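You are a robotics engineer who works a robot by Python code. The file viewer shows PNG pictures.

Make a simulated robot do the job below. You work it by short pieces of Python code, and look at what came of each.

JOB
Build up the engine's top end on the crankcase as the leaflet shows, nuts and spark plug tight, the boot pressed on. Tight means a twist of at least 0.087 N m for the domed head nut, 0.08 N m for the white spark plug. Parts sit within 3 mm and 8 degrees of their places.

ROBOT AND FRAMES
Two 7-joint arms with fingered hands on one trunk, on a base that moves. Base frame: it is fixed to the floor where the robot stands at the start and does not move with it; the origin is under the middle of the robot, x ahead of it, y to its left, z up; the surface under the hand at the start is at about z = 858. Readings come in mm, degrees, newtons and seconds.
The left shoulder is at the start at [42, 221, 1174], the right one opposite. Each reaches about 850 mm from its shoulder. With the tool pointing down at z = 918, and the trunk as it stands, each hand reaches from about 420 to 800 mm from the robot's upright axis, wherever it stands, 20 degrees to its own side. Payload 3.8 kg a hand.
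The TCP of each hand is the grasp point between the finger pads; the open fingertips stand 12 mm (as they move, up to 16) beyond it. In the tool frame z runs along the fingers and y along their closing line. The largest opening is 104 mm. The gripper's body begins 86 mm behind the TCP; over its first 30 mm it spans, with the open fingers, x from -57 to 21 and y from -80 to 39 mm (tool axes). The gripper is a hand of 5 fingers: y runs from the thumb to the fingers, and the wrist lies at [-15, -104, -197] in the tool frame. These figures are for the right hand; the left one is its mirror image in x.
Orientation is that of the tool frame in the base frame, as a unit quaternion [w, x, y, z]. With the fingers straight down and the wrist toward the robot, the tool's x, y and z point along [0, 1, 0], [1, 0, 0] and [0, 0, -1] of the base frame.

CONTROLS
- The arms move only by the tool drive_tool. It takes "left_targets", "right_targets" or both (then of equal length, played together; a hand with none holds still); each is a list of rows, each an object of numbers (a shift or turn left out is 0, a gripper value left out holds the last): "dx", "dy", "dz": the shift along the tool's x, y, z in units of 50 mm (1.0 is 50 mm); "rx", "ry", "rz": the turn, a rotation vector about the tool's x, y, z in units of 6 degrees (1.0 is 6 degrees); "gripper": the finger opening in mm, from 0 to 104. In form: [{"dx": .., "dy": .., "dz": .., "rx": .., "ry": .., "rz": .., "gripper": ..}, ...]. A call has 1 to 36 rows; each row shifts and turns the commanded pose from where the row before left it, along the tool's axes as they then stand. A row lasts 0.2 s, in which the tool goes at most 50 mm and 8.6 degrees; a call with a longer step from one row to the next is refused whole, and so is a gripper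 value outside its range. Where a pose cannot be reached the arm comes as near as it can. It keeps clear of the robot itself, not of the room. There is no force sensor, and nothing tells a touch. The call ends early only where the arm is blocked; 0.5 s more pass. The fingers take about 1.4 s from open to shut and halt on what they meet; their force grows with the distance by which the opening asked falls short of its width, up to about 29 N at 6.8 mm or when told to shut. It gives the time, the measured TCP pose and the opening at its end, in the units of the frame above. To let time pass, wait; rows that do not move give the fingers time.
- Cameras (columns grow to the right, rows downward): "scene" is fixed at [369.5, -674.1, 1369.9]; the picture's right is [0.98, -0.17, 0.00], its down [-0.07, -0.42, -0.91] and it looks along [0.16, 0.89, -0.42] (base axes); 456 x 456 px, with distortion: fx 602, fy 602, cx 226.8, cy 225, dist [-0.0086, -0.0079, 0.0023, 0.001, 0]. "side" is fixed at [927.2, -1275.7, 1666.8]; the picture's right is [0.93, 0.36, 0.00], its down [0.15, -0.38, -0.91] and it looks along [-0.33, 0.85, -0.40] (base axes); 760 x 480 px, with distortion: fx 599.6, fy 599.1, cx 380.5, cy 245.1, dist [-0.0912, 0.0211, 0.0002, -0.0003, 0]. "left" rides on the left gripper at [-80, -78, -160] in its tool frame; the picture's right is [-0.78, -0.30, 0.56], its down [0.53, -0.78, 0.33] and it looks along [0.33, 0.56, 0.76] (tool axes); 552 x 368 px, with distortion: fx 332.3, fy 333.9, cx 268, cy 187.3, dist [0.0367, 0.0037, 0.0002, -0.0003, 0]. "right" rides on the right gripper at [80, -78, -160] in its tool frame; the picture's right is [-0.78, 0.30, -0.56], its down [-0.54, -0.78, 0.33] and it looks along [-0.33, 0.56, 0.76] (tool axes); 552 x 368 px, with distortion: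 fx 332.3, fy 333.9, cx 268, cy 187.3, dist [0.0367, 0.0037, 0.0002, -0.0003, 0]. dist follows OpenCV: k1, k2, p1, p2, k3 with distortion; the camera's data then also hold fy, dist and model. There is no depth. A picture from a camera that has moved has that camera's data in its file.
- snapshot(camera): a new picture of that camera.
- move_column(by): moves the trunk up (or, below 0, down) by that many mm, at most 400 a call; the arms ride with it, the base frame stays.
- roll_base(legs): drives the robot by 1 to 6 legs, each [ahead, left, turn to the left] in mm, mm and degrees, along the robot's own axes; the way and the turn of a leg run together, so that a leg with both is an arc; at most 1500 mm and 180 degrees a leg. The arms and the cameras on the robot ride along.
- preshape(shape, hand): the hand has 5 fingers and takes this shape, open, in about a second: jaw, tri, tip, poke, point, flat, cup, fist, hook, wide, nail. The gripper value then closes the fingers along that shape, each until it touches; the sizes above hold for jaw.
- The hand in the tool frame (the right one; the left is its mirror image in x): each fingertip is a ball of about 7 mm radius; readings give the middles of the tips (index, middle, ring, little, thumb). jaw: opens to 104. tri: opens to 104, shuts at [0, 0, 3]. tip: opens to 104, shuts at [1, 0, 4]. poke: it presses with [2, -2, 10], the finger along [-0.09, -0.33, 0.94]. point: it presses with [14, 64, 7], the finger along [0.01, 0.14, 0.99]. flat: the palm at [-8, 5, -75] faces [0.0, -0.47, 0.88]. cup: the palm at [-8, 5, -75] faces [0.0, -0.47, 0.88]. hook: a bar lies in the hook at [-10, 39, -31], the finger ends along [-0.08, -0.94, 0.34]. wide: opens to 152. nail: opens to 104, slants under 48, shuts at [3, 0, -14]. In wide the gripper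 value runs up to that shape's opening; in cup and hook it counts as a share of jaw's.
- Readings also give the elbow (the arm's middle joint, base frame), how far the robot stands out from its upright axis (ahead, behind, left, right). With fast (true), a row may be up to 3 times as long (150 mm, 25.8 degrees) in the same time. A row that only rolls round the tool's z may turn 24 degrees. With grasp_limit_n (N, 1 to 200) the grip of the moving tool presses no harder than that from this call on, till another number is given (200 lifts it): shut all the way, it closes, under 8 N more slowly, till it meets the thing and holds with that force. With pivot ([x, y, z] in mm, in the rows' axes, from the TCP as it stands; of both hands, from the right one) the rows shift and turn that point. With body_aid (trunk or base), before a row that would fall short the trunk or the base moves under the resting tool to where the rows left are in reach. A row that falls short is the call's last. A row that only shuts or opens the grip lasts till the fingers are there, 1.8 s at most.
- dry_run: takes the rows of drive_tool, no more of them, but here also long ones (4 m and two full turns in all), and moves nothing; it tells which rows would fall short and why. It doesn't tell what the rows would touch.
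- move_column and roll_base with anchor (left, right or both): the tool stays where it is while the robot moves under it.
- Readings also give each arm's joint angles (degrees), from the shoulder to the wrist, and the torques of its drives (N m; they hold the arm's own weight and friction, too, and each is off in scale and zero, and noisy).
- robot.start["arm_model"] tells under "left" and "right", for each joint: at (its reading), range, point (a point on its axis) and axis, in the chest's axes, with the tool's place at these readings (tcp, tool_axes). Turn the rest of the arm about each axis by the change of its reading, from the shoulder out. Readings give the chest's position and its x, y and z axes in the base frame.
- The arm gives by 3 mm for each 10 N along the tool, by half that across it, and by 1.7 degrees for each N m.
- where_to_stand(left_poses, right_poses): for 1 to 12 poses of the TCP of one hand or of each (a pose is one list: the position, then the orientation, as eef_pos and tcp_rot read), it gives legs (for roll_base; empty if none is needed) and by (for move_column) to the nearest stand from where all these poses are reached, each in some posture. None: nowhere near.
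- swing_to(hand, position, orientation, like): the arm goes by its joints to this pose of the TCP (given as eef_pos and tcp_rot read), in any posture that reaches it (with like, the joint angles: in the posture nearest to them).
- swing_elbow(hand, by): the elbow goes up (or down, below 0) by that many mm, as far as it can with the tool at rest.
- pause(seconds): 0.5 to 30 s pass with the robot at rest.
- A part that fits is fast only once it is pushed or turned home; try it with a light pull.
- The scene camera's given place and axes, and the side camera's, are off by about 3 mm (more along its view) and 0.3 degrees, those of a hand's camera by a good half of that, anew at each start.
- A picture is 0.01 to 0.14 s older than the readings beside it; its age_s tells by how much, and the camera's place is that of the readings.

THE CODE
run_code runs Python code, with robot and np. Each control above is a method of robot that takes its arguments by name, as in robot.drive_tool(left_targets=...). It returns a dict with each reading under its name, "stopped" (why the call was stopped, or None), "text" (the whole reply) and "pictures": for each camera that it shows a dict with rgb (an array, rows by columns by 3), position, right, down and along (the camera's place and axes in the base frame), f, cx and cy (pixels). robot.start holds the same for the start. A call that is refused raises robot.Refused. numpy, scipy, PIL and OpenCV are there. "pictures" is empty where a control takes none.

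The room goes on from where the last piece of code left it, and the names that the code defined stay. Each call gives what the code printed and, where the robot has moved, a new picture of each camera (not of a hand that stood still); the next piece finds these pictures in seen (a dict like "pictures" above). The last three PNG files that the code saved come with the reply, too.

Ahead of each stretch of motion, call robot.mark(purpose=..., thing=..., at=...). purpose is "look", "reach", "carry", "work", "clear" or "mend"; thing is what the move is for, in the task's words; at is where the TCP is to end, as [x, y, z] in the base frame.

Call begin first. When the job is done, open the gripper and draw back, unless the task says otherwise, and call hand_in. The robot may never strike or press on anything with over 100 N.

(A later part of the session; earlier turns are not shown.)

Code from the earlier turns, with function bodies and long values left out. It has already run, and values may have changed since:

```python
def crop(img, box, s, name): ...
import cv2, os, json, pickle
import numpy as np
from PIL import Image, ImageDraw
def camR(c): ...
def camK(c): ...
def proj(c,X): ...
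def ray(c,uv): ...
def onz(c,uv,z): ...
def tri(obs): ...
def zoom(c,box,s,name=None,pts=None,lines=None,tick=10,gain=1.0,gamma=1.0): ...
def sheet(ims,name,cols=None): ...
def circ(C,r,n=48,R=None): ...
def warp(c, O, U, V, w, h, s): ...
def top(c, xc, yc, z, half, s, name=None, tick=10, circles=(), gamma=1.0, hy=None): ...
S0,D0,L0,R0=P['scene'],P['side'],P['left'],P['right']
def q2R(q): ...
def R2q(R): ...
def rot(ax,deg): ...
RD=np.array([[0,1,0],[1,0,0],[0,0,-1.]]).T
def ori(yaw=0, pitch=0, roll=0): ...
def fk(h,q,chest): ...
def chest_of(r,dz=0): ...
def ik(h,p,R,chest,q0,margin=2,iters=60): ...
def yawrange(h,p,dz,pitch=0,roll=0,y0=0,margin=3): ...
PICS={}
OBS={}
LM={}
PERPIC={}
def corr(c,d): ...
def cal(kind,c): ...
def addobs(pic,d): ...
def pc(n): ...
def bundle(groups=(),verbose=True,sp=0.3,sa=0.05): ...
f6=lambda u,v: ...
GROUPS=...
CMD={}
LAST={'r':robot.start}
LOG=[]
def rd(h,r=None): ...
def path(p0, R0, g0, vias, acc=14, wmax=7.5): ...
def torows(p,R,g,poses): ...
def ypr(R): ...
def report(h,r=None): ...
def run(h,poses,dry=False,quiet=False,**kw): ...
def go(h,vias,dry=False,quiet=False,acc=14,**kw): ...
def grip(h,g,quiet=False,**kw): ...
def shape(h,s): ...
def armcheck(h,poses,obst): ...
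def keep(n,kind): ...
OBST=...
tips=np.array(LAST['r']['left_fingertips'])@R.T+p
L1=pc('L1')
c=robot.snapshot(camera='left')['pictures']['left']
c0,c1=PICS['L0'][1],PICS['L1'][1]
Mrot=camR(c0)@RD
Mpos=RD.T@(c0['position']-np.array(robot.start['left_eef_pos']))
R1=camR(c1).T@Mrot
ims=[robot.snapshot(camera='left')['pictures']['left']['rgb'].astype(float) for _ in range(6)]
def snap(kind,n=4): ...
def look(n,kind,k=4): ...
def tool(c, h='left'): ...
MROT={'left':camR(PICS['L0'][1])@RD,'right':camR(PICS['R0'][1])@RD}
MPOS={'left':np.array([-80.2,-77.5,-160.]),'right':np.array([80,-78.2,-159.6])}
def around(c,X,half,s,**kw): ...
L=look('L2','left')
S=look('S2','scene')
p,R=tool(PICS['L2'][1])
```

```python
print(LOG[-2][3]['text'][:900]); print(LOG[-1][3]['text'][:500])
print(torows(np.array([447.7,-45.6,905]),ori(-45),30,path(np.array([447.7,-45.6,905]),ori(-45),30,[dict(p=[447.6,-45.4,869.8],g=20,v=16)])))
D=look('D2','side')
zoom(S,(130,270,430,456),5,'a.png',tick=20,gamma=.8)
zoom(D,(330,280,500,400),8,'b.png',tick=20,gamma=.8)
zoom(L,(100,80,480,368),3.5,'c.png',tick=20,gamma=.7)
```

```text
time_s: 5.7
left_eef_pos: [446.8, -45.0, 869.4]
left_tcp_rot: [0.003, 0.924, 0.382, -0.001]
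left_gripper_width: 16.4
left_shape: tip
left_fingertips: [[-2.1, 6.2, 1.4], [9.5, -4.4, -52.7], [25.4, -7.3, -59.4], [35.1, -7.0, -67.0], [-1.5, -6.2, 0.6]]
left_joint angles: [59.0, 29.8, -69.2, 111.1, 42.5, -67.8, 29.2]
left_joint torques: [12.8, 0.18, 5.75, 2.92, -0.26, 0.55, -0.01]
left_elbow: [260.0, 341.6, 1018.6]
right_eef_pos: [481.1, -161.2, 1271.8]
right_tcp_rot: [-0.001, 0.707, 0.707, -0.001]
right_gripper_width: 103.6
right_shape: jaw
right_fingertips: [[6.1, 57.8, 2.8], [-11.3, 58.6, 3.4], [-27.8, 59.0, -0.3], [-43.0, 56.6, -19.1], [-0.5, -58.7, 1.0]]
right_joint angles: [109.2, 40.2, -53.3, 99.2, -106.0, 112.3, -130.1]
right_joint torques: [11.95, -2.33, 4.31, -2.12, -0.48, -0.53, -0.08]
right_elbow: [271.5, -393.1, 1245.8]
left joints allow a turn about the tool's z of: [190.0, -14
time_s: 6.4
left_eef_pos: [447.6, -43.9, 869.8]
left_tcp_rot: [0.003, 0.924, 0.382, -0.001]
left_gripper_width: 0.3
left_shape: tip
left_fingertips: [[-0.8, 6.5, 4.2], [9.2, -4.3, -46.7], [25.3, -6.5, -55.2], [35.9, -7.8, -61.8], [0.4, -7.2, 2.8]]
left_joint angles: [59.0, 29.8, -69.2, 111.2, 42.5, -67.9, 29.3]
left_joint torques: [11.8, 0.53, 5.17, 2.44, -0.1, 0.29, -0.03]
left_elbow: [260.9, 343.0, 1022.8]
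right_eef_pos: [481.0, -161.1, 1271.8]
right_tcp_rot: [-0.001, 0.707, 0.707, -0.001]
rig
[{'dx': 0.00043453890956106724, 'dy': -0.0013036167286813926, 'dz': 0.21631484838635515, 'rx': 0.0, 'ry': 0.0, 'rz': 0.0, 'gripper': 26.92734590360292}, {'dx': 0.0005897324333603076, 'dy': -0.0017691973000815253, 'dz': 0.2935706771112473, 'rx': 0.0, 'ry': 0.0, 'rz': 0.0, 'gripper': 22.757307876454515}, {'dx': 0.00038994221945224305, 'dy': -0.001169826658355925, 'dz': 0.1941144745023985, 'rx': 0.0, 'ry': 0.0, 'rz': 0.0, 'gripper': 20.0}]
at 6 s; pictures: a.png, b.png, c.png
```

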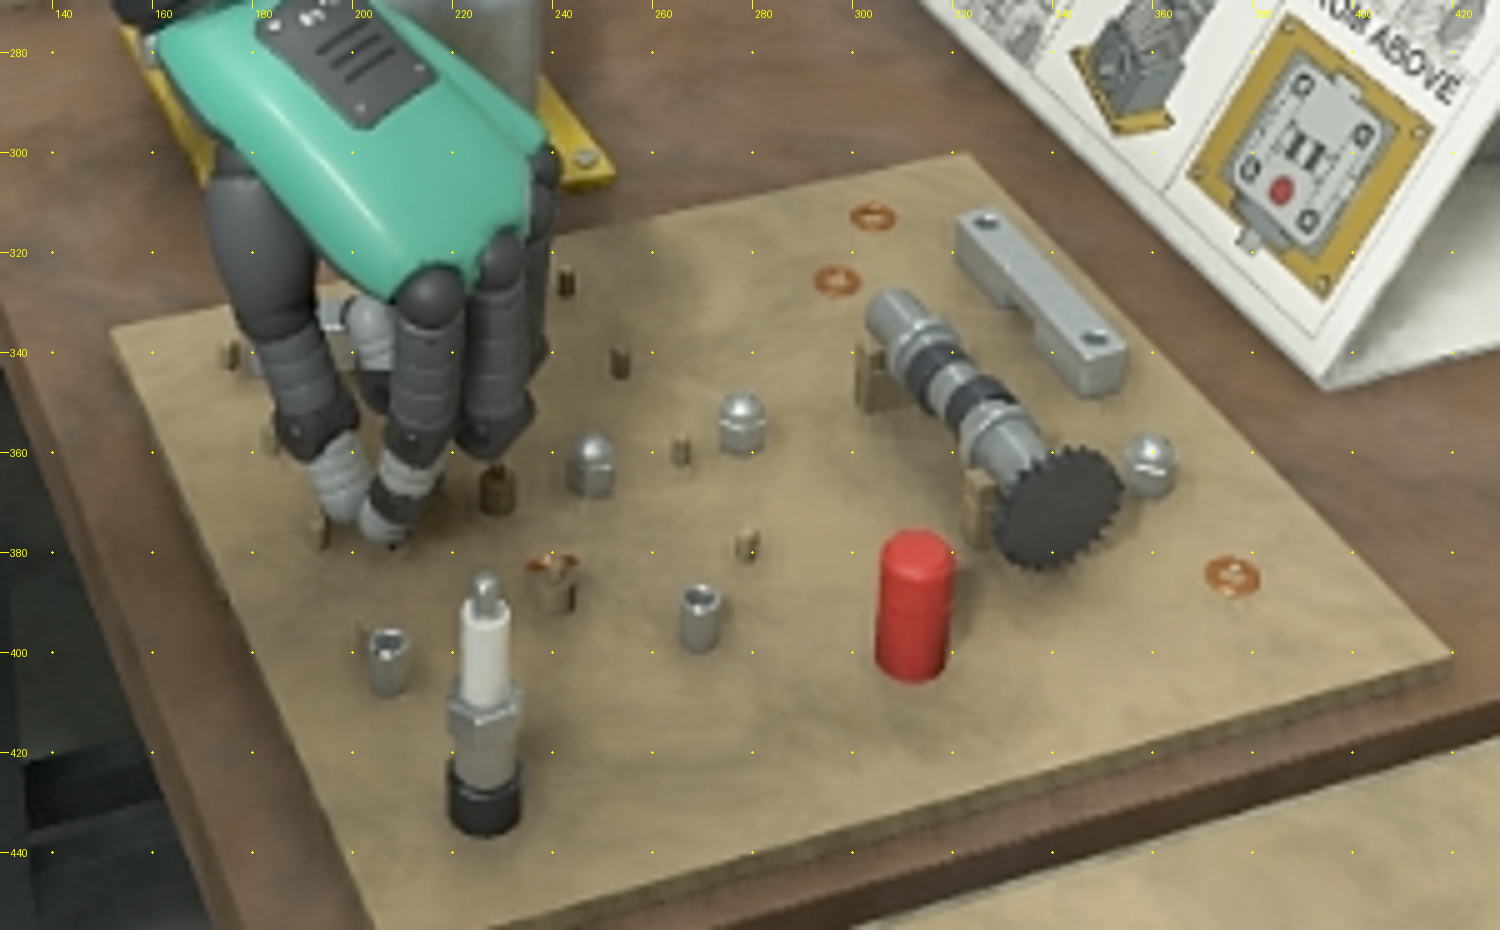

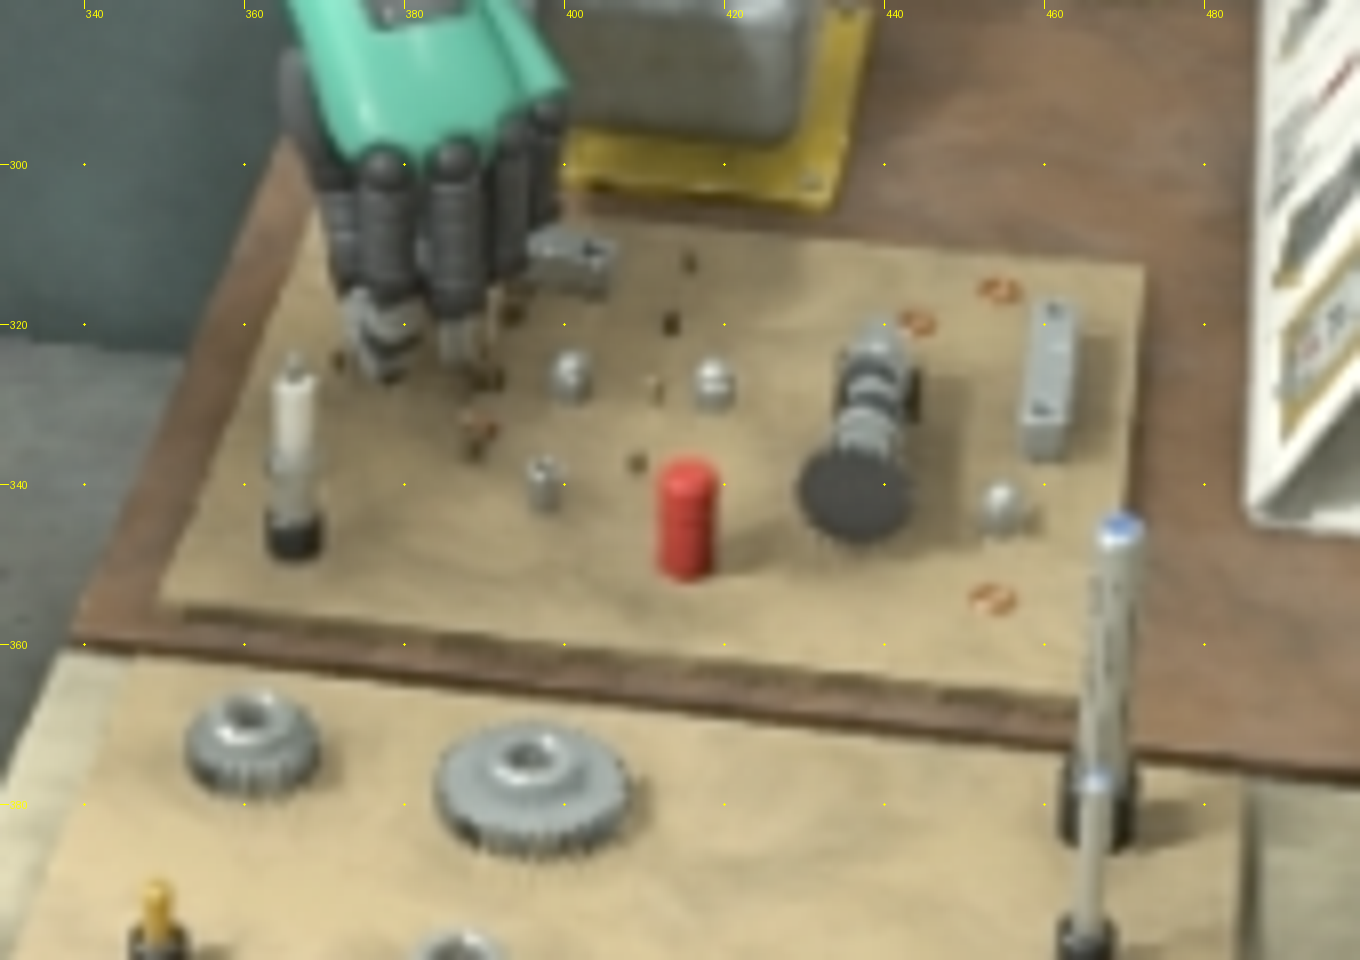

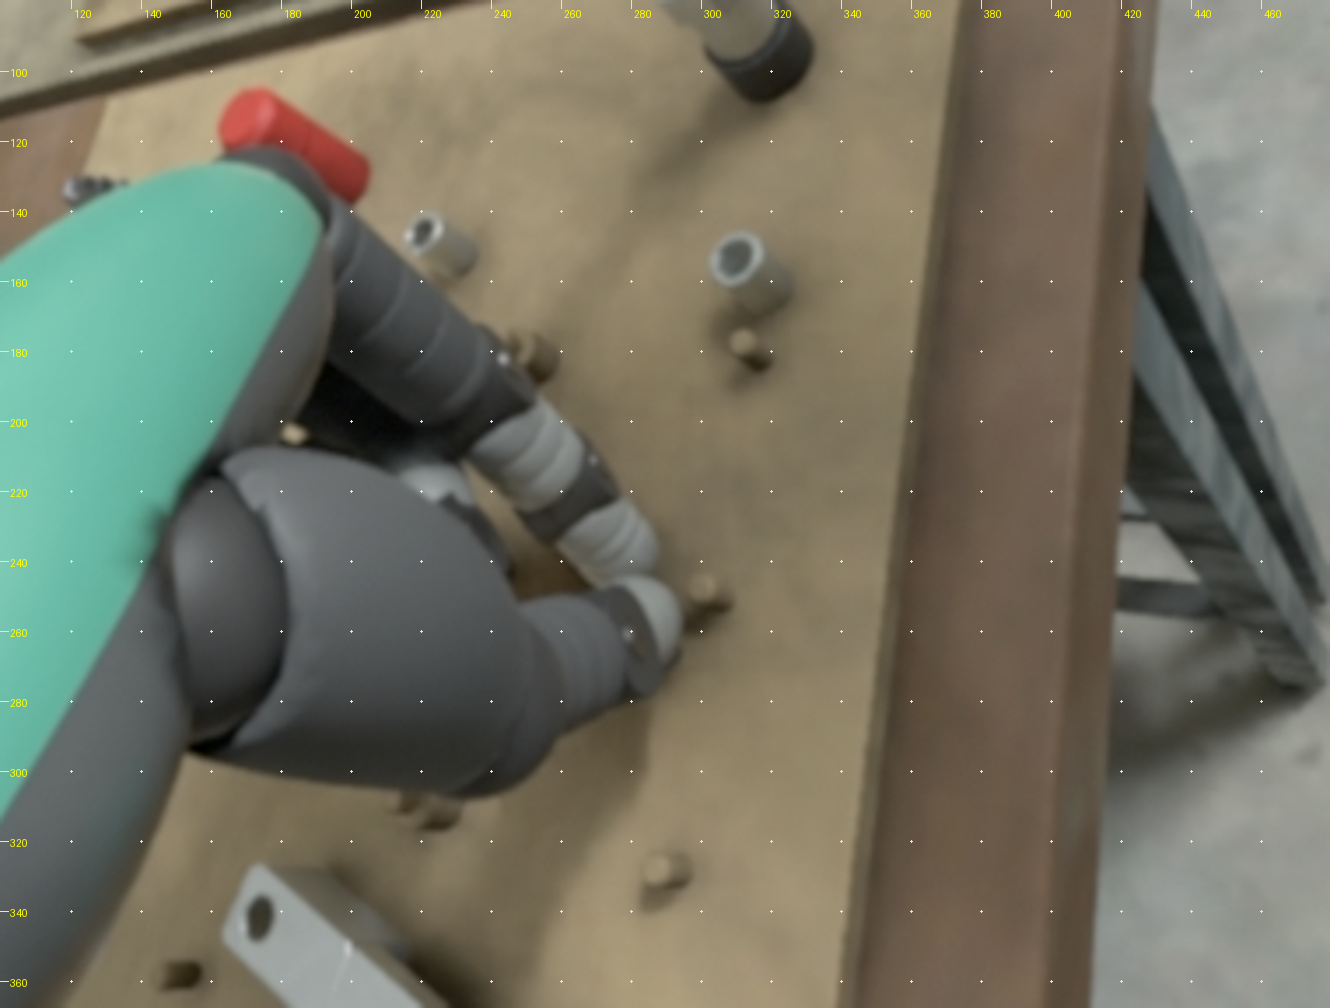

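```python
def diffim(a,b,name=None,s=2,th=25):
    A=cv2.GaussianBlur(a['rgb'].astype(np.float32),(0,0),.8); B=cv2.GaussianBlur(b['rgb'].astype(np.float32),(0,0),.8)
    B*=np.median(A.reshape(-1,3)/(B.reshape(-1,3)+1),0)
    d=np.abs(A-B).max(2); im=Image.fromarray(np.clip(d*4,0,255).astype(np.uint8)).resize((int(d.shape[1]*s),int(d.shape[0]*s)))
    if name: im.save(name)
    return im.convert('RGB')
diffim(S0,S,'a.png',2); diffim(D0,D,'b.png',2)
```

```text
at 6 s; pictures: a.png, b.png
```

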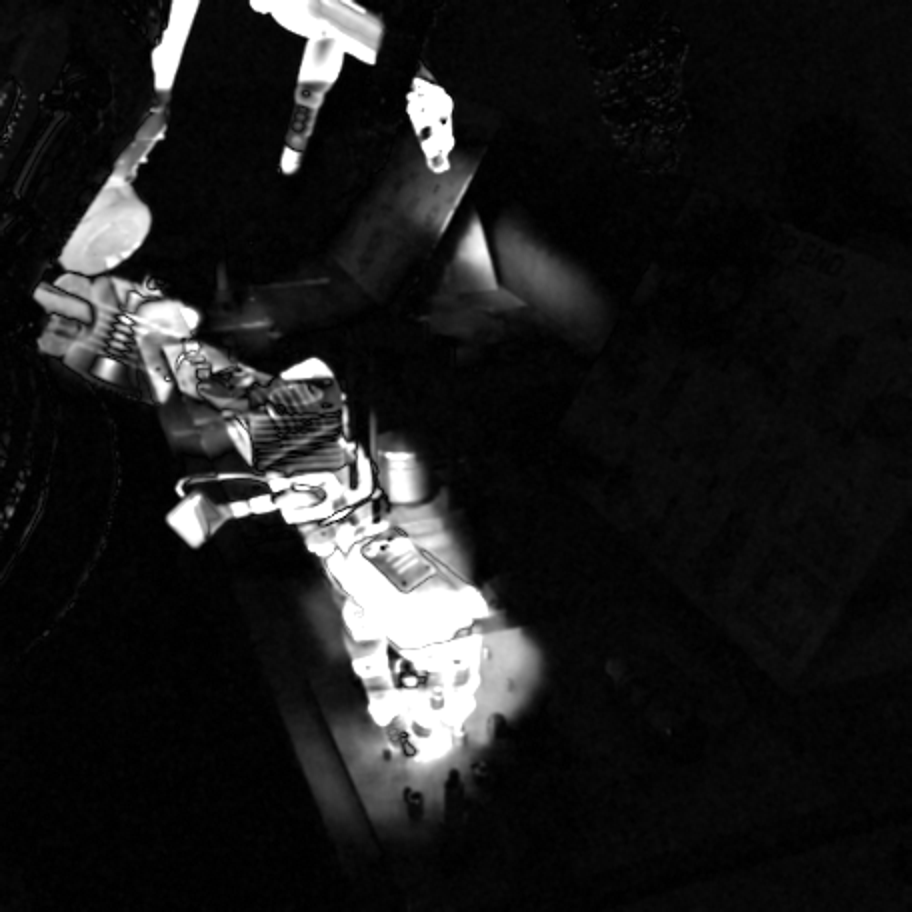

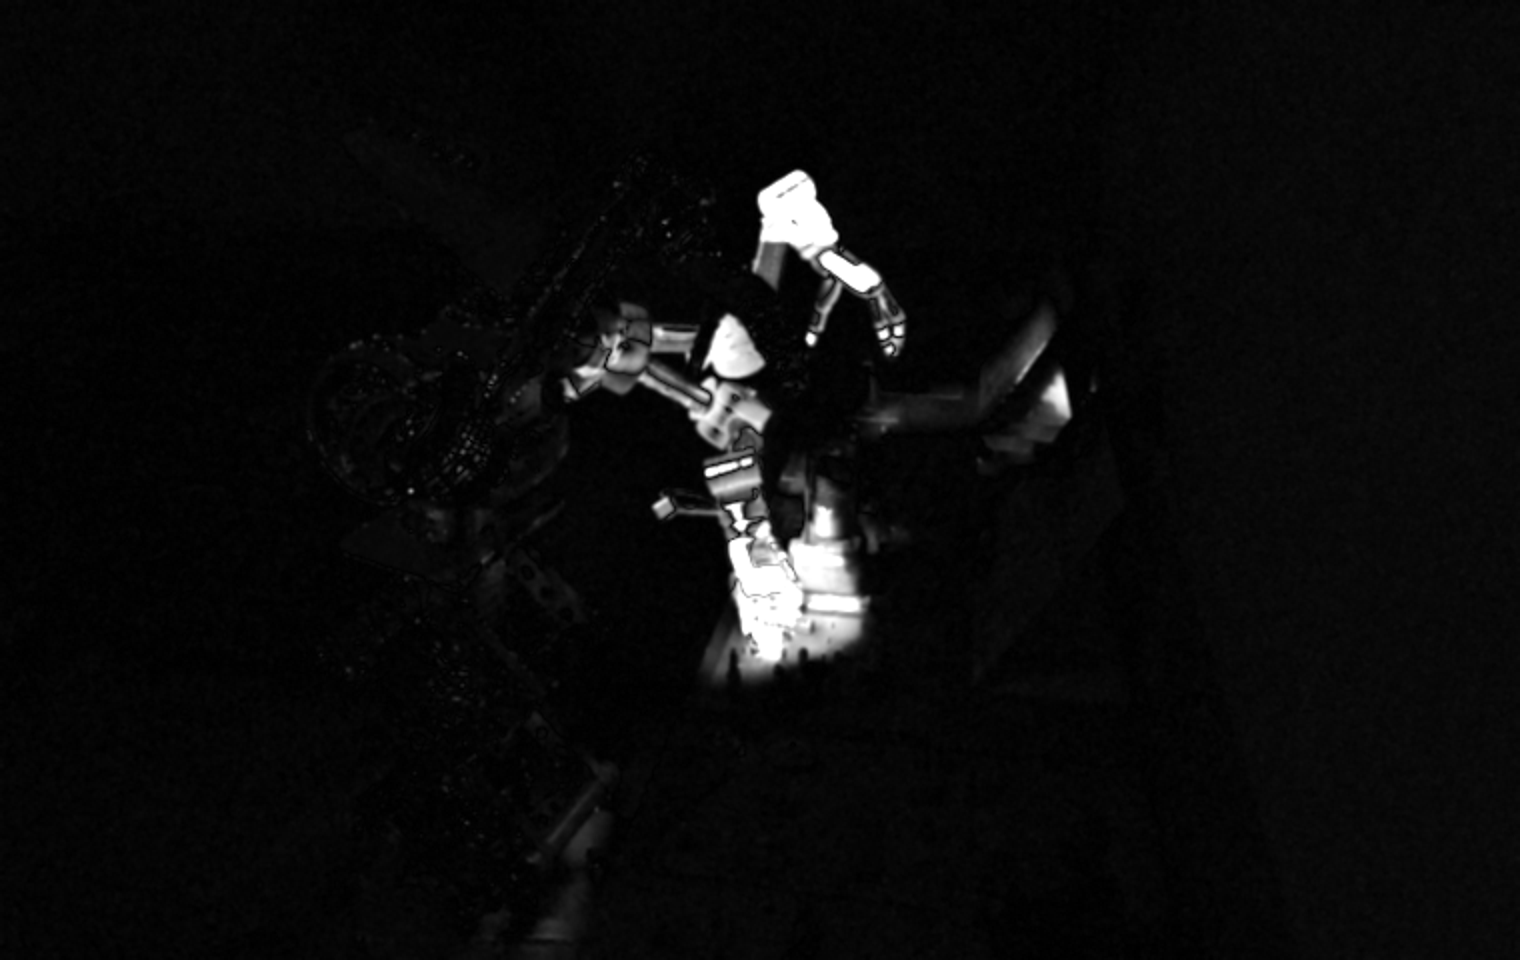

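```python
robot.mark(purpose='mend',thing='dowel sleeve',at=[444.5,-90,925])
r=go('left',[dict(p=[447.6,-45.4,900],v=20,b=20),dict(p=[444.5,-90,930],R=ori(-15),g=26,v=25)])
L=look('L3','left'); S=look('S3','scene')
zoom(S,(130,270,330,456),6,'a.png',tick=20,gamma=.8)
Rr=look('R3','right'); zoom(Rr,(0,130,175,350),4,'b.png',tick=20)
```

```text
left t 8.3 cmd [444.5 -90.  930. ] read-cmd [0.7 0.4 1.3] rot [-0.32  0.04  0.14] ypr [-14.86  -0.04  -0.32] w 27.5 stop None
   q [64.6, 13.5, -69.3, 109.3, 28.7, -94.6, 62.7] tq [13.16, -0.7, 5.3, 2.39, -0.59, 0.29, -0.05] chest [3.0, -0.4, 1177.6]
   tips [[0.3, 19.9, 3.8], [9.2, -4.3, -46.7], [25.3, -6.5, -55.2], [35.9, -7.8, -61.8], [0.0, -20.8, 2.9]]
at 8 s; pictures: scene, left, side, a.png, b.png
```

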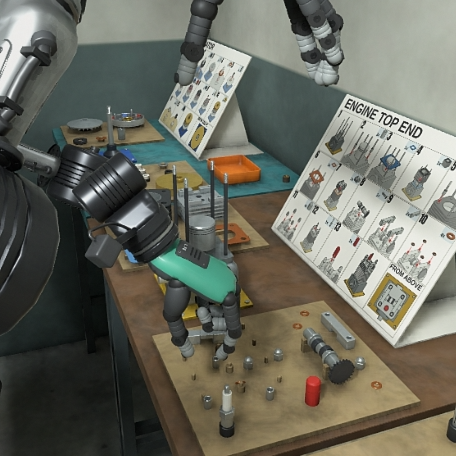

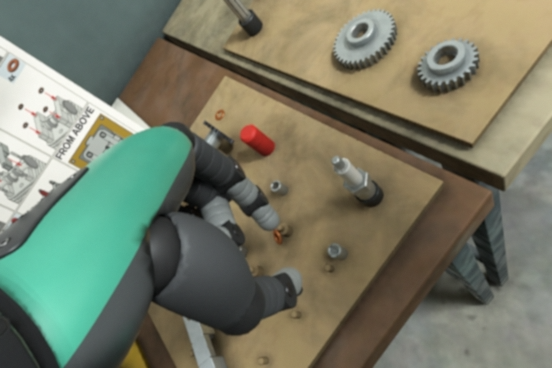

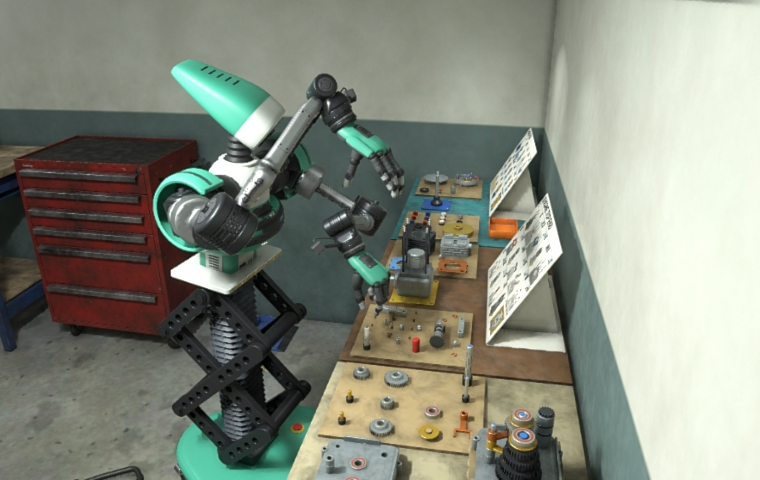

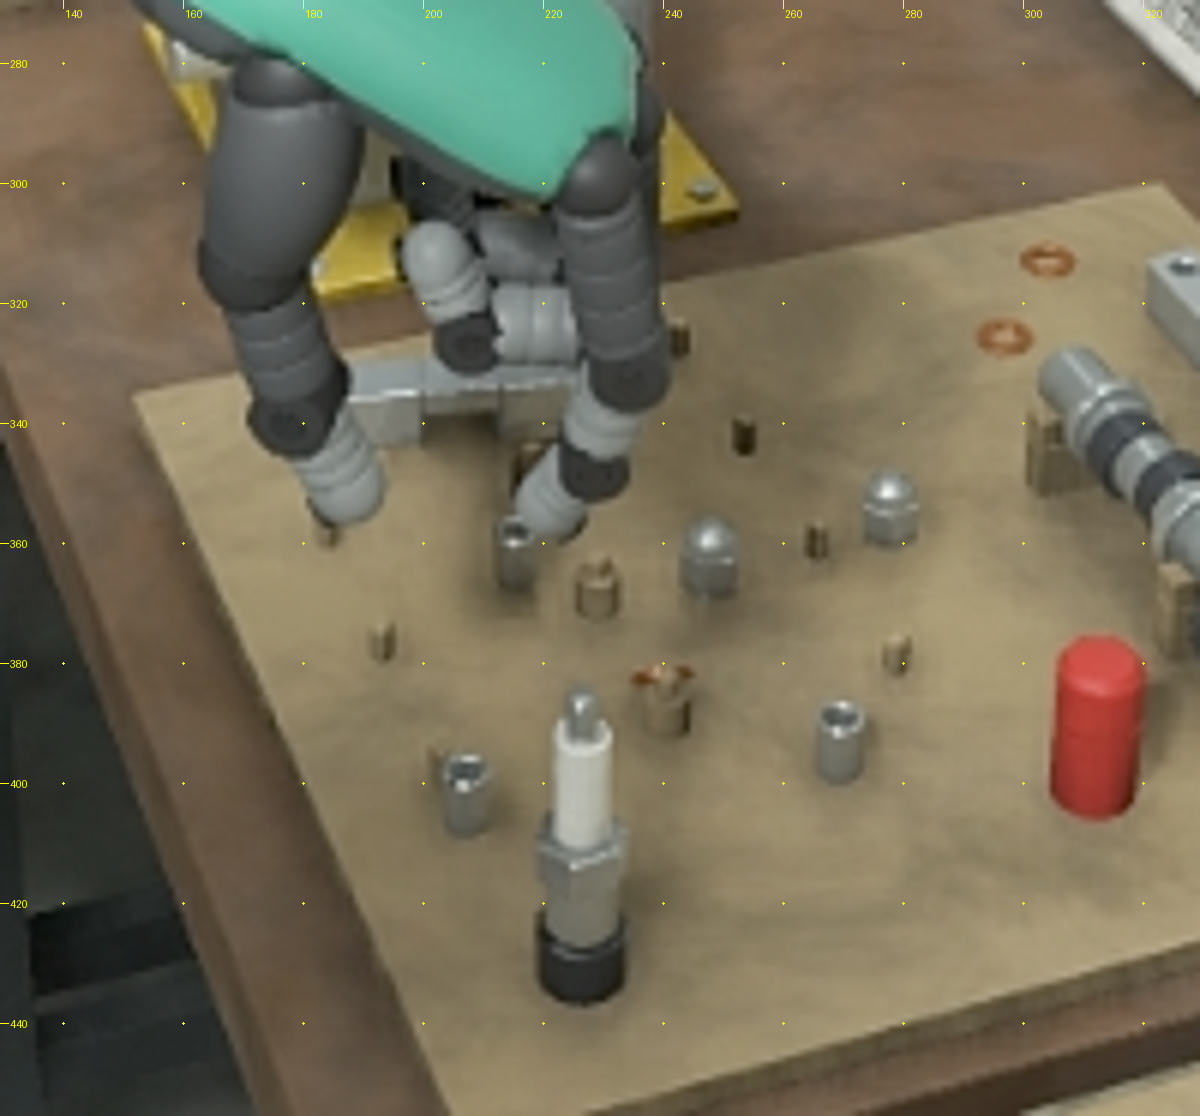

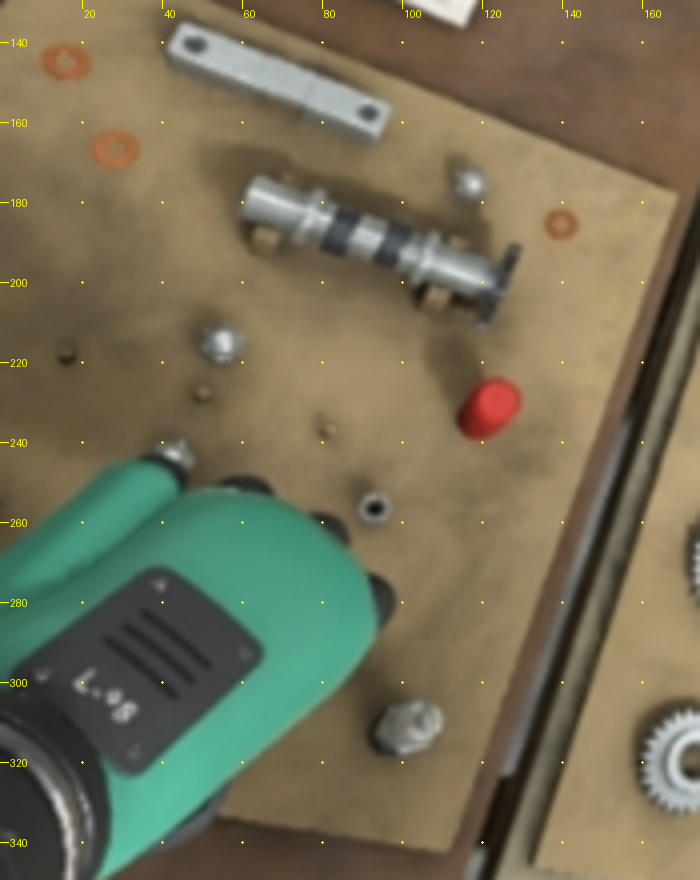

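```python
def sph(c,X,r,n=40):
    d=np.array(X,float)-c['position']; d/=np.linalg.norm(d); a=np.cross(d,[0,0,1.]); a/=np.linalg.norm(a); b=np.cross(d,a)
    t=np.linspace(0,2*np.pi,n+1)[:,None]; return X+r*(np.cos(t)*a+np.sin(t)*b)
p,R=tool(PICS['L3'][1]); print(p,ypr(R))
tips=np.array(LAST['r']['left_fingertips'])@R.T+p
ln=lambda c:[proj(c,sph(c,t,7)) for t in tips[[0,4]]]
a=zoom(L,(235,140,395,325),6,lines=ln(L)+[(proj(L,circ(LM[k],5)),1) for k in ('dB','dC')],pts=proj(L,[LM[k] for k in ('plugtop',)]))
b=zoom(S,(170,325,240,412),12,lines=ln(S)+[(proj(S,circ(LM[k],5)),1) for k in ('dB',)])
sheet([a,b],'a.png')
zoom(L,(200,60,460,200),6,'b.png',pts=proj(L,[LM[k] for k in ('bNR','bFR','w3','boot')]))
```

```text
[444.28 -89.59 932.87] [-14.91  -0.06  -0.3 ]
at 8 s; pictures: a.png, b.png
```

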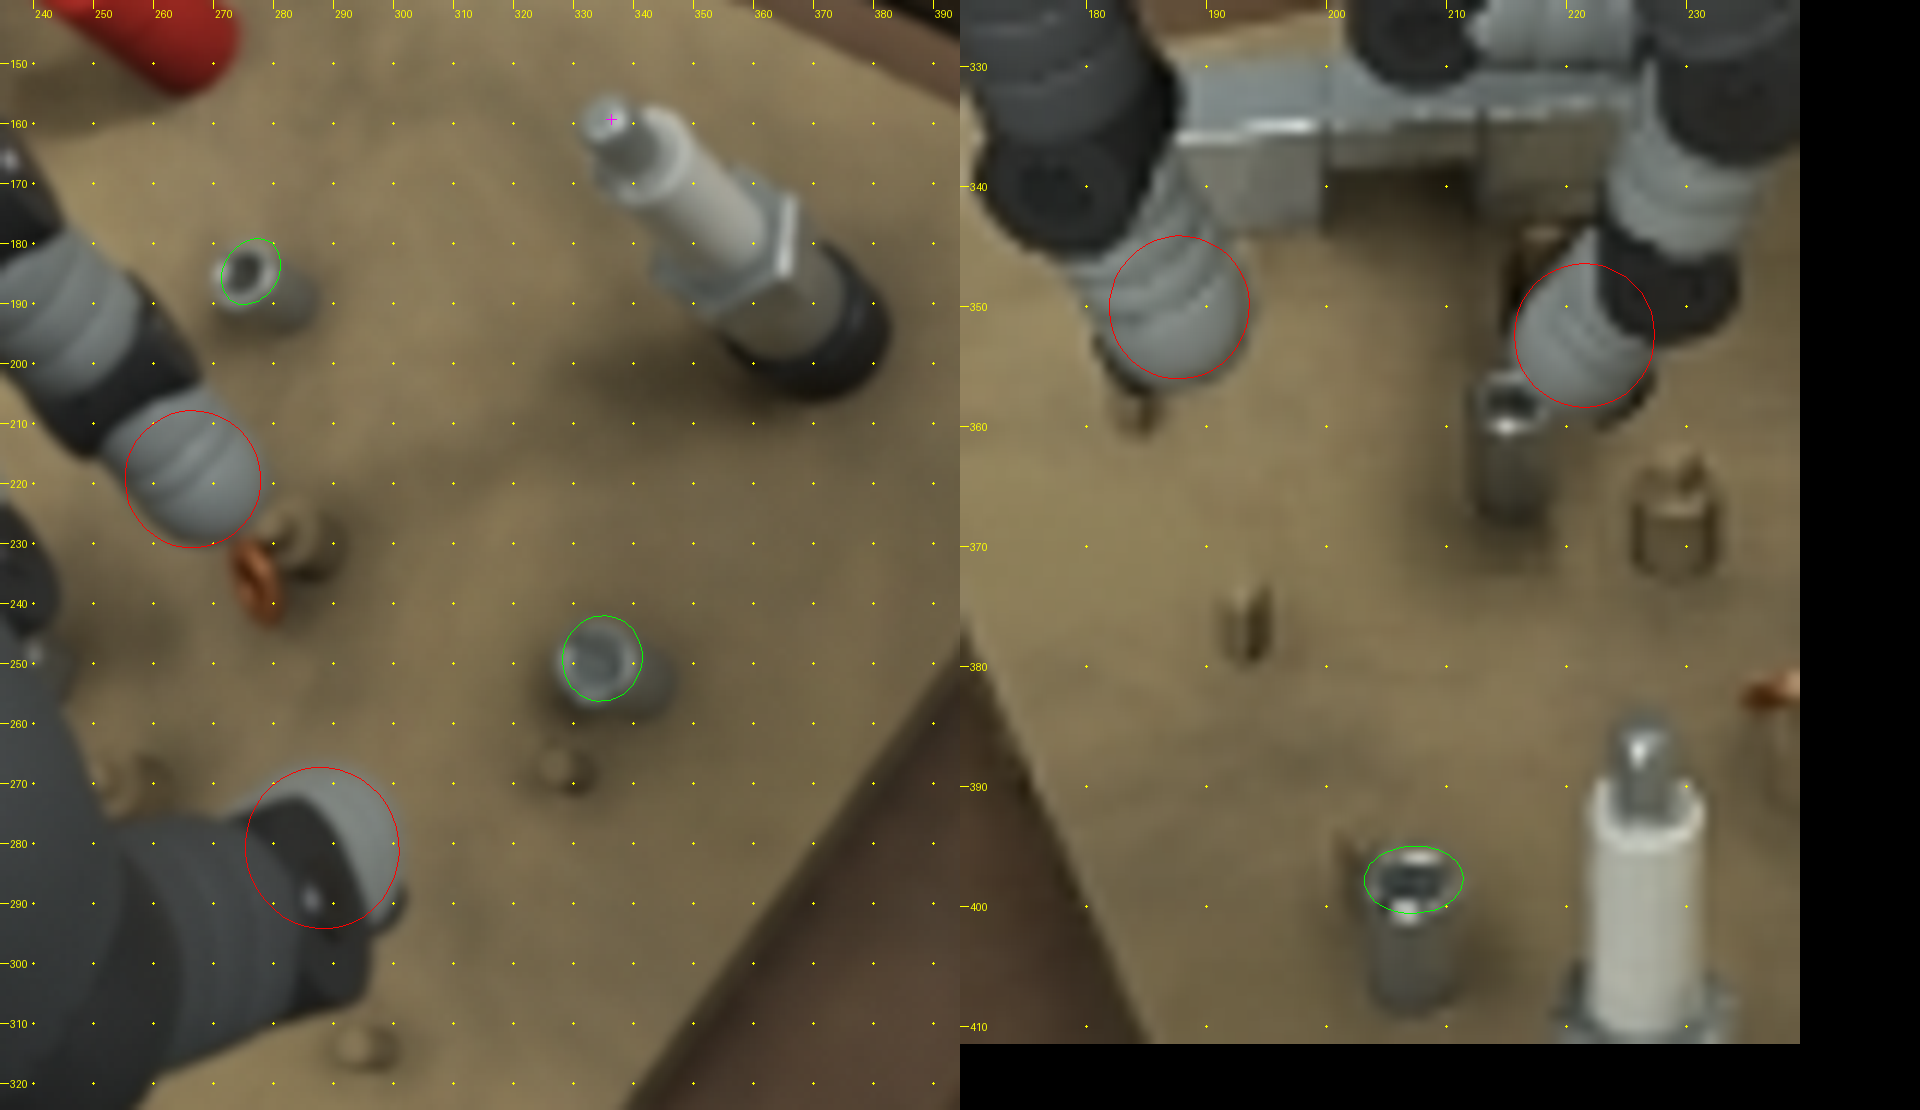

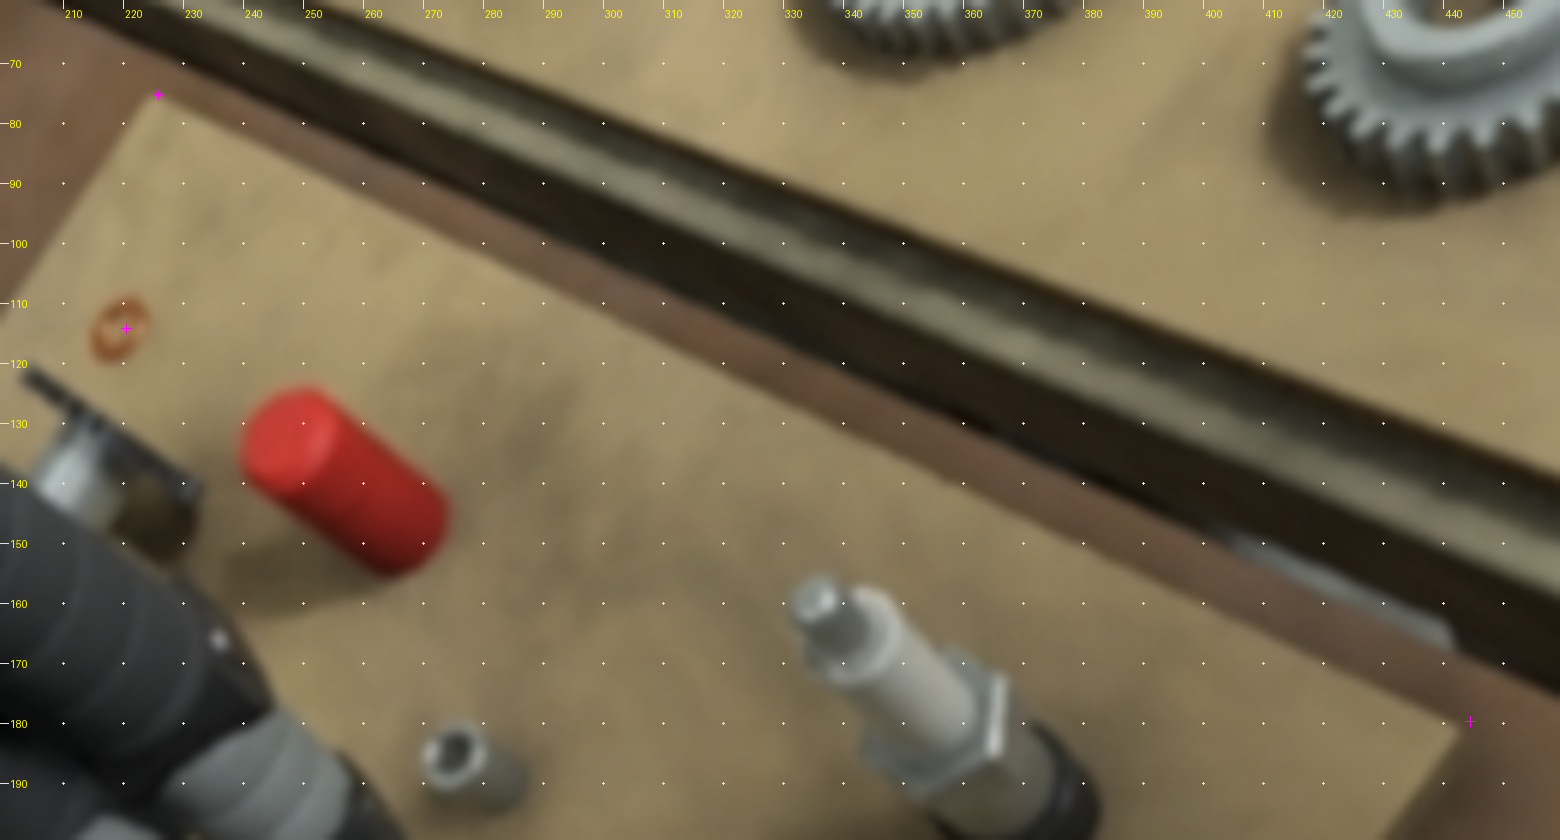

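```python
s3=open('lib3.py').read()
s3=s3.replace("PICS={}; OBS={}; CAL={k:np.zeros(6) for k in ('scene','side','left','right')}; LM={}; PERPIC={}","")
s3=s3.replace("sp=0.3,sa=0.05","sp=0.7,sa=0.07").replace("        return (C,PP,X,D)","        r.append([(X[names.index('bFL')][2]-858)/0.3])\n        return (C,PP,X,D)")
s3=s3.replace("tuple(v.round(1))","v.round(1).tolist()")
open('lib3b.py','w').write(s3); exec(s3)
addobs('L3',dict(dB=(334.0,249.7),dC=(275.3,184.8),plugtop=(335.3,159.5),w3=(219.3,114.5),bNR=(442.7,181),bFR=(224.6,74.7)))
addobs('L2',dict(dB=(310.1,153.2),dC=(220.8,146),c1b=(173.6,341.6)))
bundle(GROUPS)
def ttool(n): return tool(corr(PICS[n][1],PERPIC.get(n,np.zeros(6))),PICS[n][0])
for n in ('L0','L1','L2','L3'): print(n,ttool(n)[0],ypr(ttool(n)[1]))
for k in ('dA','dB','dC','NLt','FRt','bNR','w1'): print(k,LM[k])
print('dA now',onz(S,(215.1,358.1),LM['dB'][2]))
```

```text
scene [ 0.51 -0.38 -1.78 -0.14  0.16  0.17]
side [ 2.3   0.06  0.42 -0.05 -0.17 -0.08]
left [ 0.47  1.58 -0.15 -0.1  -0.04 -0.09]
right [ 0.62 -0.35 -0.41  0.02 -0.01 -0.07]
S0 rms 0.21  [('pist', [-1.0, 0.2])]
D0 rms 0.15  []
L0 rms 0.16 [ 0.32  0.44 -0.09 -0.04  0.   -0.03] []
R0 rms 0.21 [ 0.21 -0.12 -0.05  0.01 -0.   -0.02] [('bNR', [-0.8, -0.1])]
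L1 rms 0.08 [-0.5   0.39  0.17  0.02  0.02 -0.01] []
L2 rms 0.14 [ 0.13 -0.47 -0.44 -0.03  0.01  0.02] []
L3 rms 0.15 [ 0.19  0.1   0.33  0.02 -0.05 -0.  ] []
L0 [ 462.64  287.12 1176.29] [-0.05 -0.02  0.01]
L1 [447.82 -45.41 905.78] [-44.98  -0.29  -0.09]
L2 [447.65 -45.49 870.88] [-44.93  -0.3   -0.18]
L3 [444.21 -89.66 932.37] [-14.92  -0.02  -0.33]
dA [447.38 -45.61 872.22]
dB [ 444.47 -104.7   872.15]
dC [ 522.68 -101.73  872.16]
NLt [ 438.63  204.31 1064.34]
FRt [ 510.69  155.14 1064.36]
bNR [ 432.59 -188.6   858.01]
w1 [619.88  74.19 859.18]
dA now [465.25 -30.32 872.15]
at 8 s; pictures: none, as the robot has not moved
```

```python
robot.mark(purpose='reach',thing='dowel sleeve',at=[444.5,-104.7,872])
r=go('left',[dict(p=[444.6,-105.0,900],v=20,b=15),dict(p=[444.6,-105.0,872.0],v=12)],grasp_limit_n=5)
L=look('L4','left'); S=look('S4','scene')
p,R=tool(PICS['L4'][1]); print(p,ypr(R))
tips=np.array(LAST['r']['left_fingertips'])@R.T+p
ln=lambda c:[proj(c,sph(c,t,7)) for t in tips[[0,4]]]
sheet([around(L,LM['dB'],45,8,lines=ln(L)+[(proj(L,circ(LM['dB'],5)),1)],gamma=.7),around(S,LM['dB'],28,13,lines=ln(S),gamma=.7)],'a.png')
```

```text
left t 9.8 cmd [ 444.6 -105.   872. ] read-cmd [0.4 1.1 1.3] rot [-0.25 -0.05  0.05] ypr [-14.95  -0.11  -0.23] w 28.2 stop None
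   q [61.0, 12.4, -74.7, 104.1, 23.5, -87.7, 64.7] tq [12.65, -1.09, 5.54, 3.07, -0.56, 0.24, -0.01] chest [2.9, -0.3, 1177.9]
   tips [[0.3, 19.9, 3.8], [9.2, -4.3, -46.7], [25.3, -6.5, -55.2], [35.9, -7.8, -61.8], [0.0, -20.8, 2.9]]
[ 445.69 -104.11  873.2 ] [-14.96  -0.06  -0.2 ]
at 10 s; pictures: scene, left, side, a.png
```

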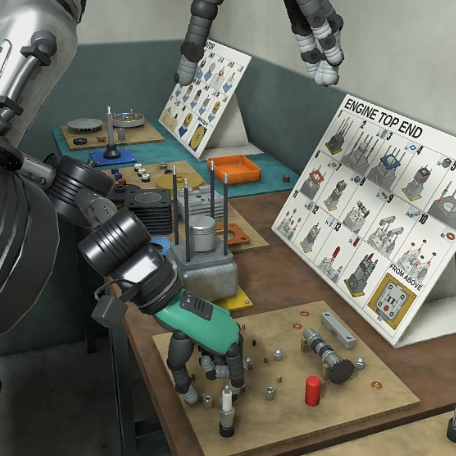

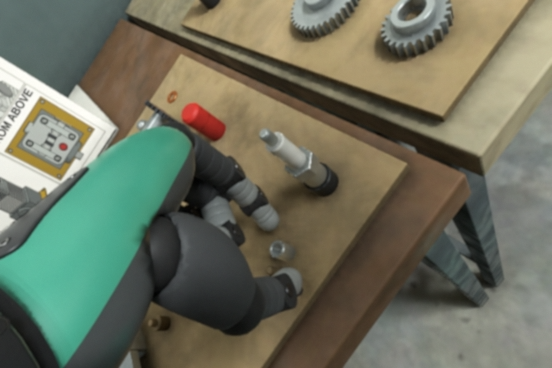

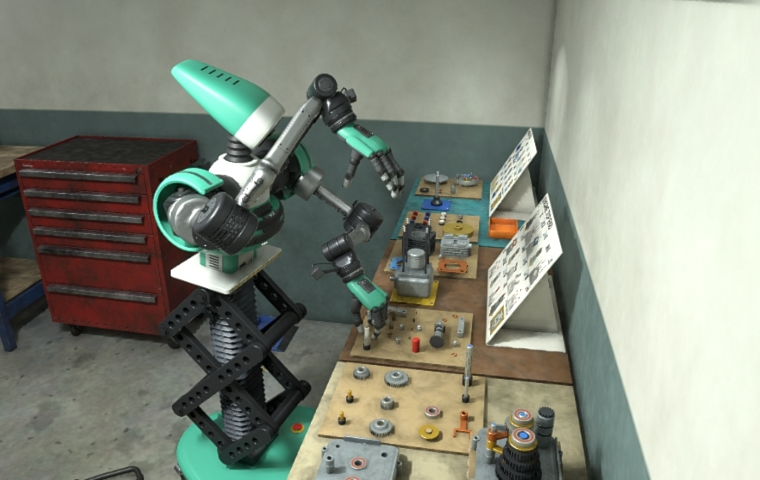

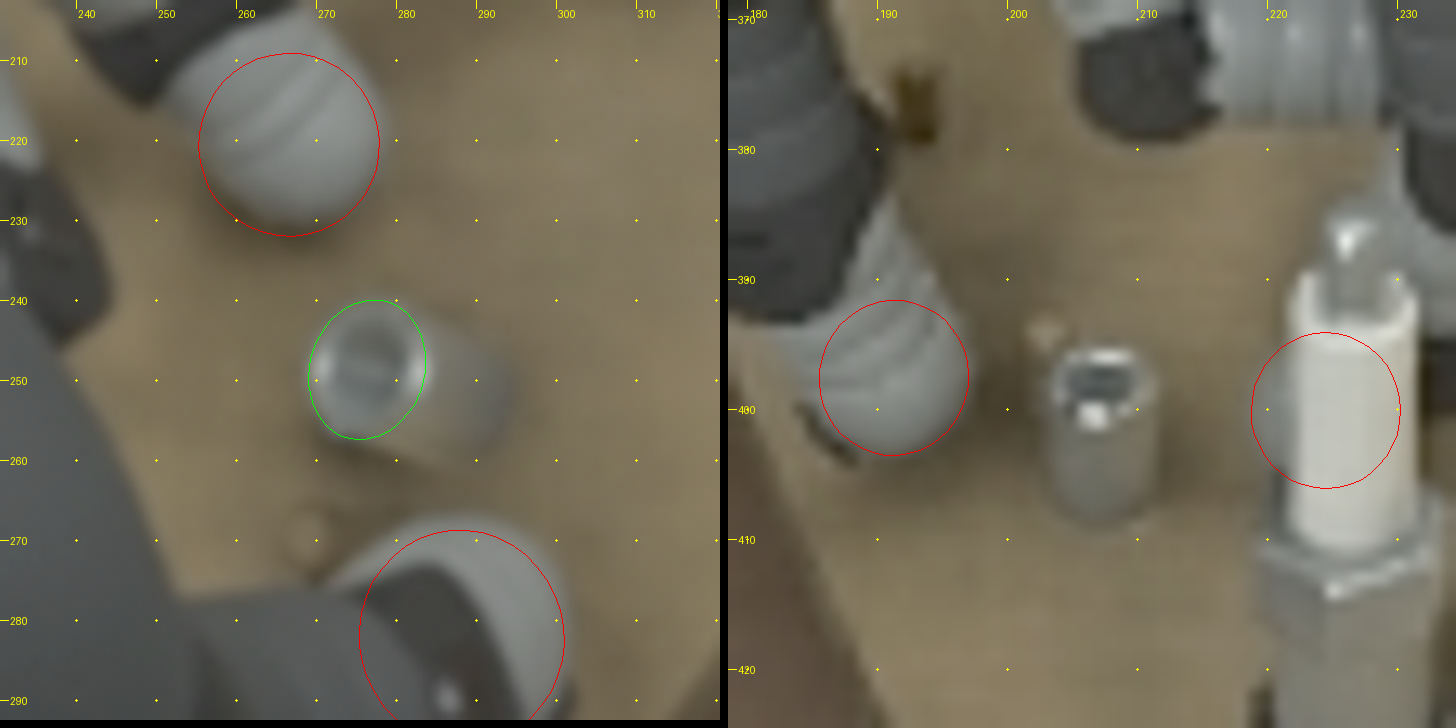

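```python
MPOS['left']=np.array([-80.1,-78.2,-159.9])
r=grip('left',0,grasp_limit_n=5)
L=look('L5','left'); S=look('S5','scene')
p,R=tool(PICS['L5'][1]); print(p,ypr(R))
tips=np.array(LAST['r']['left_fingertips'])@R.T+p
ln=lambda c:[proj(c,sph(c,t,7)) for t in tips[[0,4]]]
sheet([around(L,LM['dB'],36,8,lines=[(proj(L,circ(LM['dB'],5)),1)],gamma=.7),around(S,LM['dB'],22,13,lines=ln(S),gamma=.7)],'a.png')
```

```text
left t 11.4 cmd [ 444.6 -105.   872. ] read-cmd [0.4 1.1 1.6] rot [-0.25 -0.05  0.05] ypr [-14.95  -0.11  -0.23] w 8.5 stop None
   q [61.1, 12.4, -74.7, 104.1, 23.5, -87.7, 64.7] tq [12.14, -1.41, 5.31, 2.82, -0.6, 0.32, 0.0] chest [2.9, -0.3, 1177.9]
   tips [[-1.1, 9.0, 4.0], [9.2, -3.9, -48.3], [25.1, -6.7, -57.8], [35.6, -8.9, -65.1], [0.2, -10.3, 2.3]]
[ 446.35 -104.4   873.6 ] [-14.96  -0.07  -0.21]
at 11 s; pictures: scene, left, side, a.png
```

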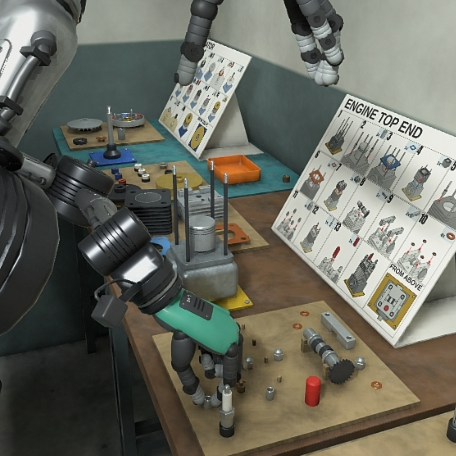

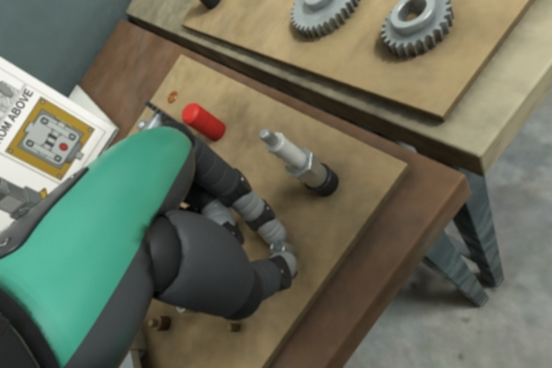

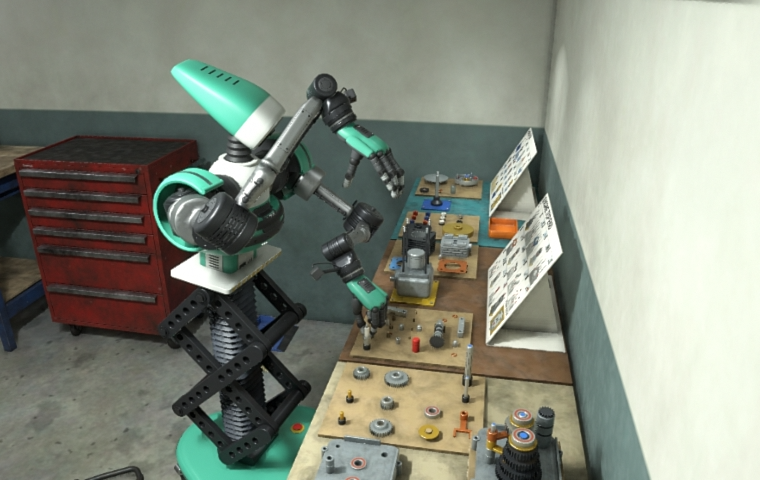

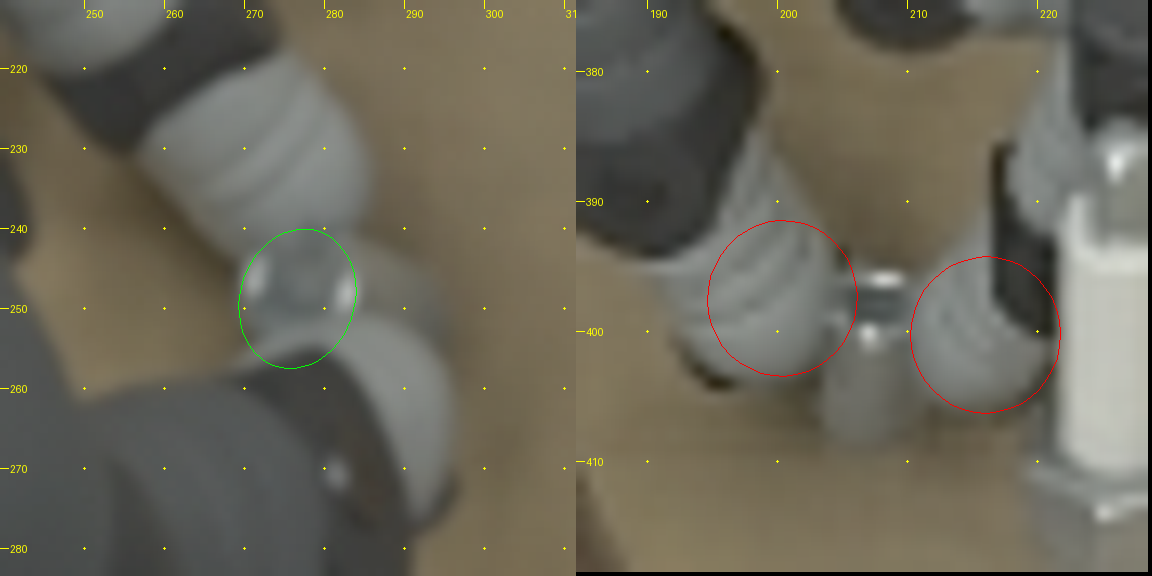

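```python
STUD={k:LM[k+'t'].copy() for k in ('NL','FL','NR','FR')}
s=STUD['FR']
robot.mark(purpose='carry',thing='dowel sleeve',at=[s[0],s[1],1060])
vi=[dict(p=[444.6,-105,930],v=25,b=35),dict(p=[490,50,1105],v=45,b=60),dict(p=[s[0],s[1]-.5,1103],v=35,b=15),dict(p=[s[0],s[1]-.5,1083.5],v=12)]
ps=path(*CMD['left'],0,vi); armcheck('left',ps,OBST)
r=go('left',vi)
L=look('L6','left',6); S=look('S6','scene',6)
p,R=tool(PICS['L6'][1]); print(p,ypr(R))
sheet([around(L,s+[0,0,8],36,11,pts=proj(L,s),gamma=.7),around(S,s+[0,0,8],20,20,pts=proj(S,s),gamma=.8)],'a.png')
```

```text
{'fore': 77, 'wrist': 101, 'cam': 134, 'upper': 90} q [ 69.  44. -38. 114.  58. -97.  34.] e 0.2
left t 14.7 cmd [ 510.69  154.64 1083.5 ] read-cmd [ 1.61 -0.04  1.4 ] rot [ 0.16 -0.02  0.05] ypr [-14.95   0.02   0.16] w 3.7 stop None
   q [68.4, 43.2, -37.4, 114.2, 57.4, -97.8, 34.0] tq [12.59, 1.98, 5.19, 1.07, -0.42, 0.66, -0.06] chest [2.8, -0.1, 1178.1]
   tips [[-1.1, 9.0, 4.0], [8.1, -1.5, -56.6], [24.7, -4.7, -64.1], [36.2, -6.0, -69.3], [-0.7, -11.2, 3.6]]
[ 510.75  154.98 1085.72] [-14.92  -0.12   0.04]
at 15 s; pictures: scene, left, side, a.png
```

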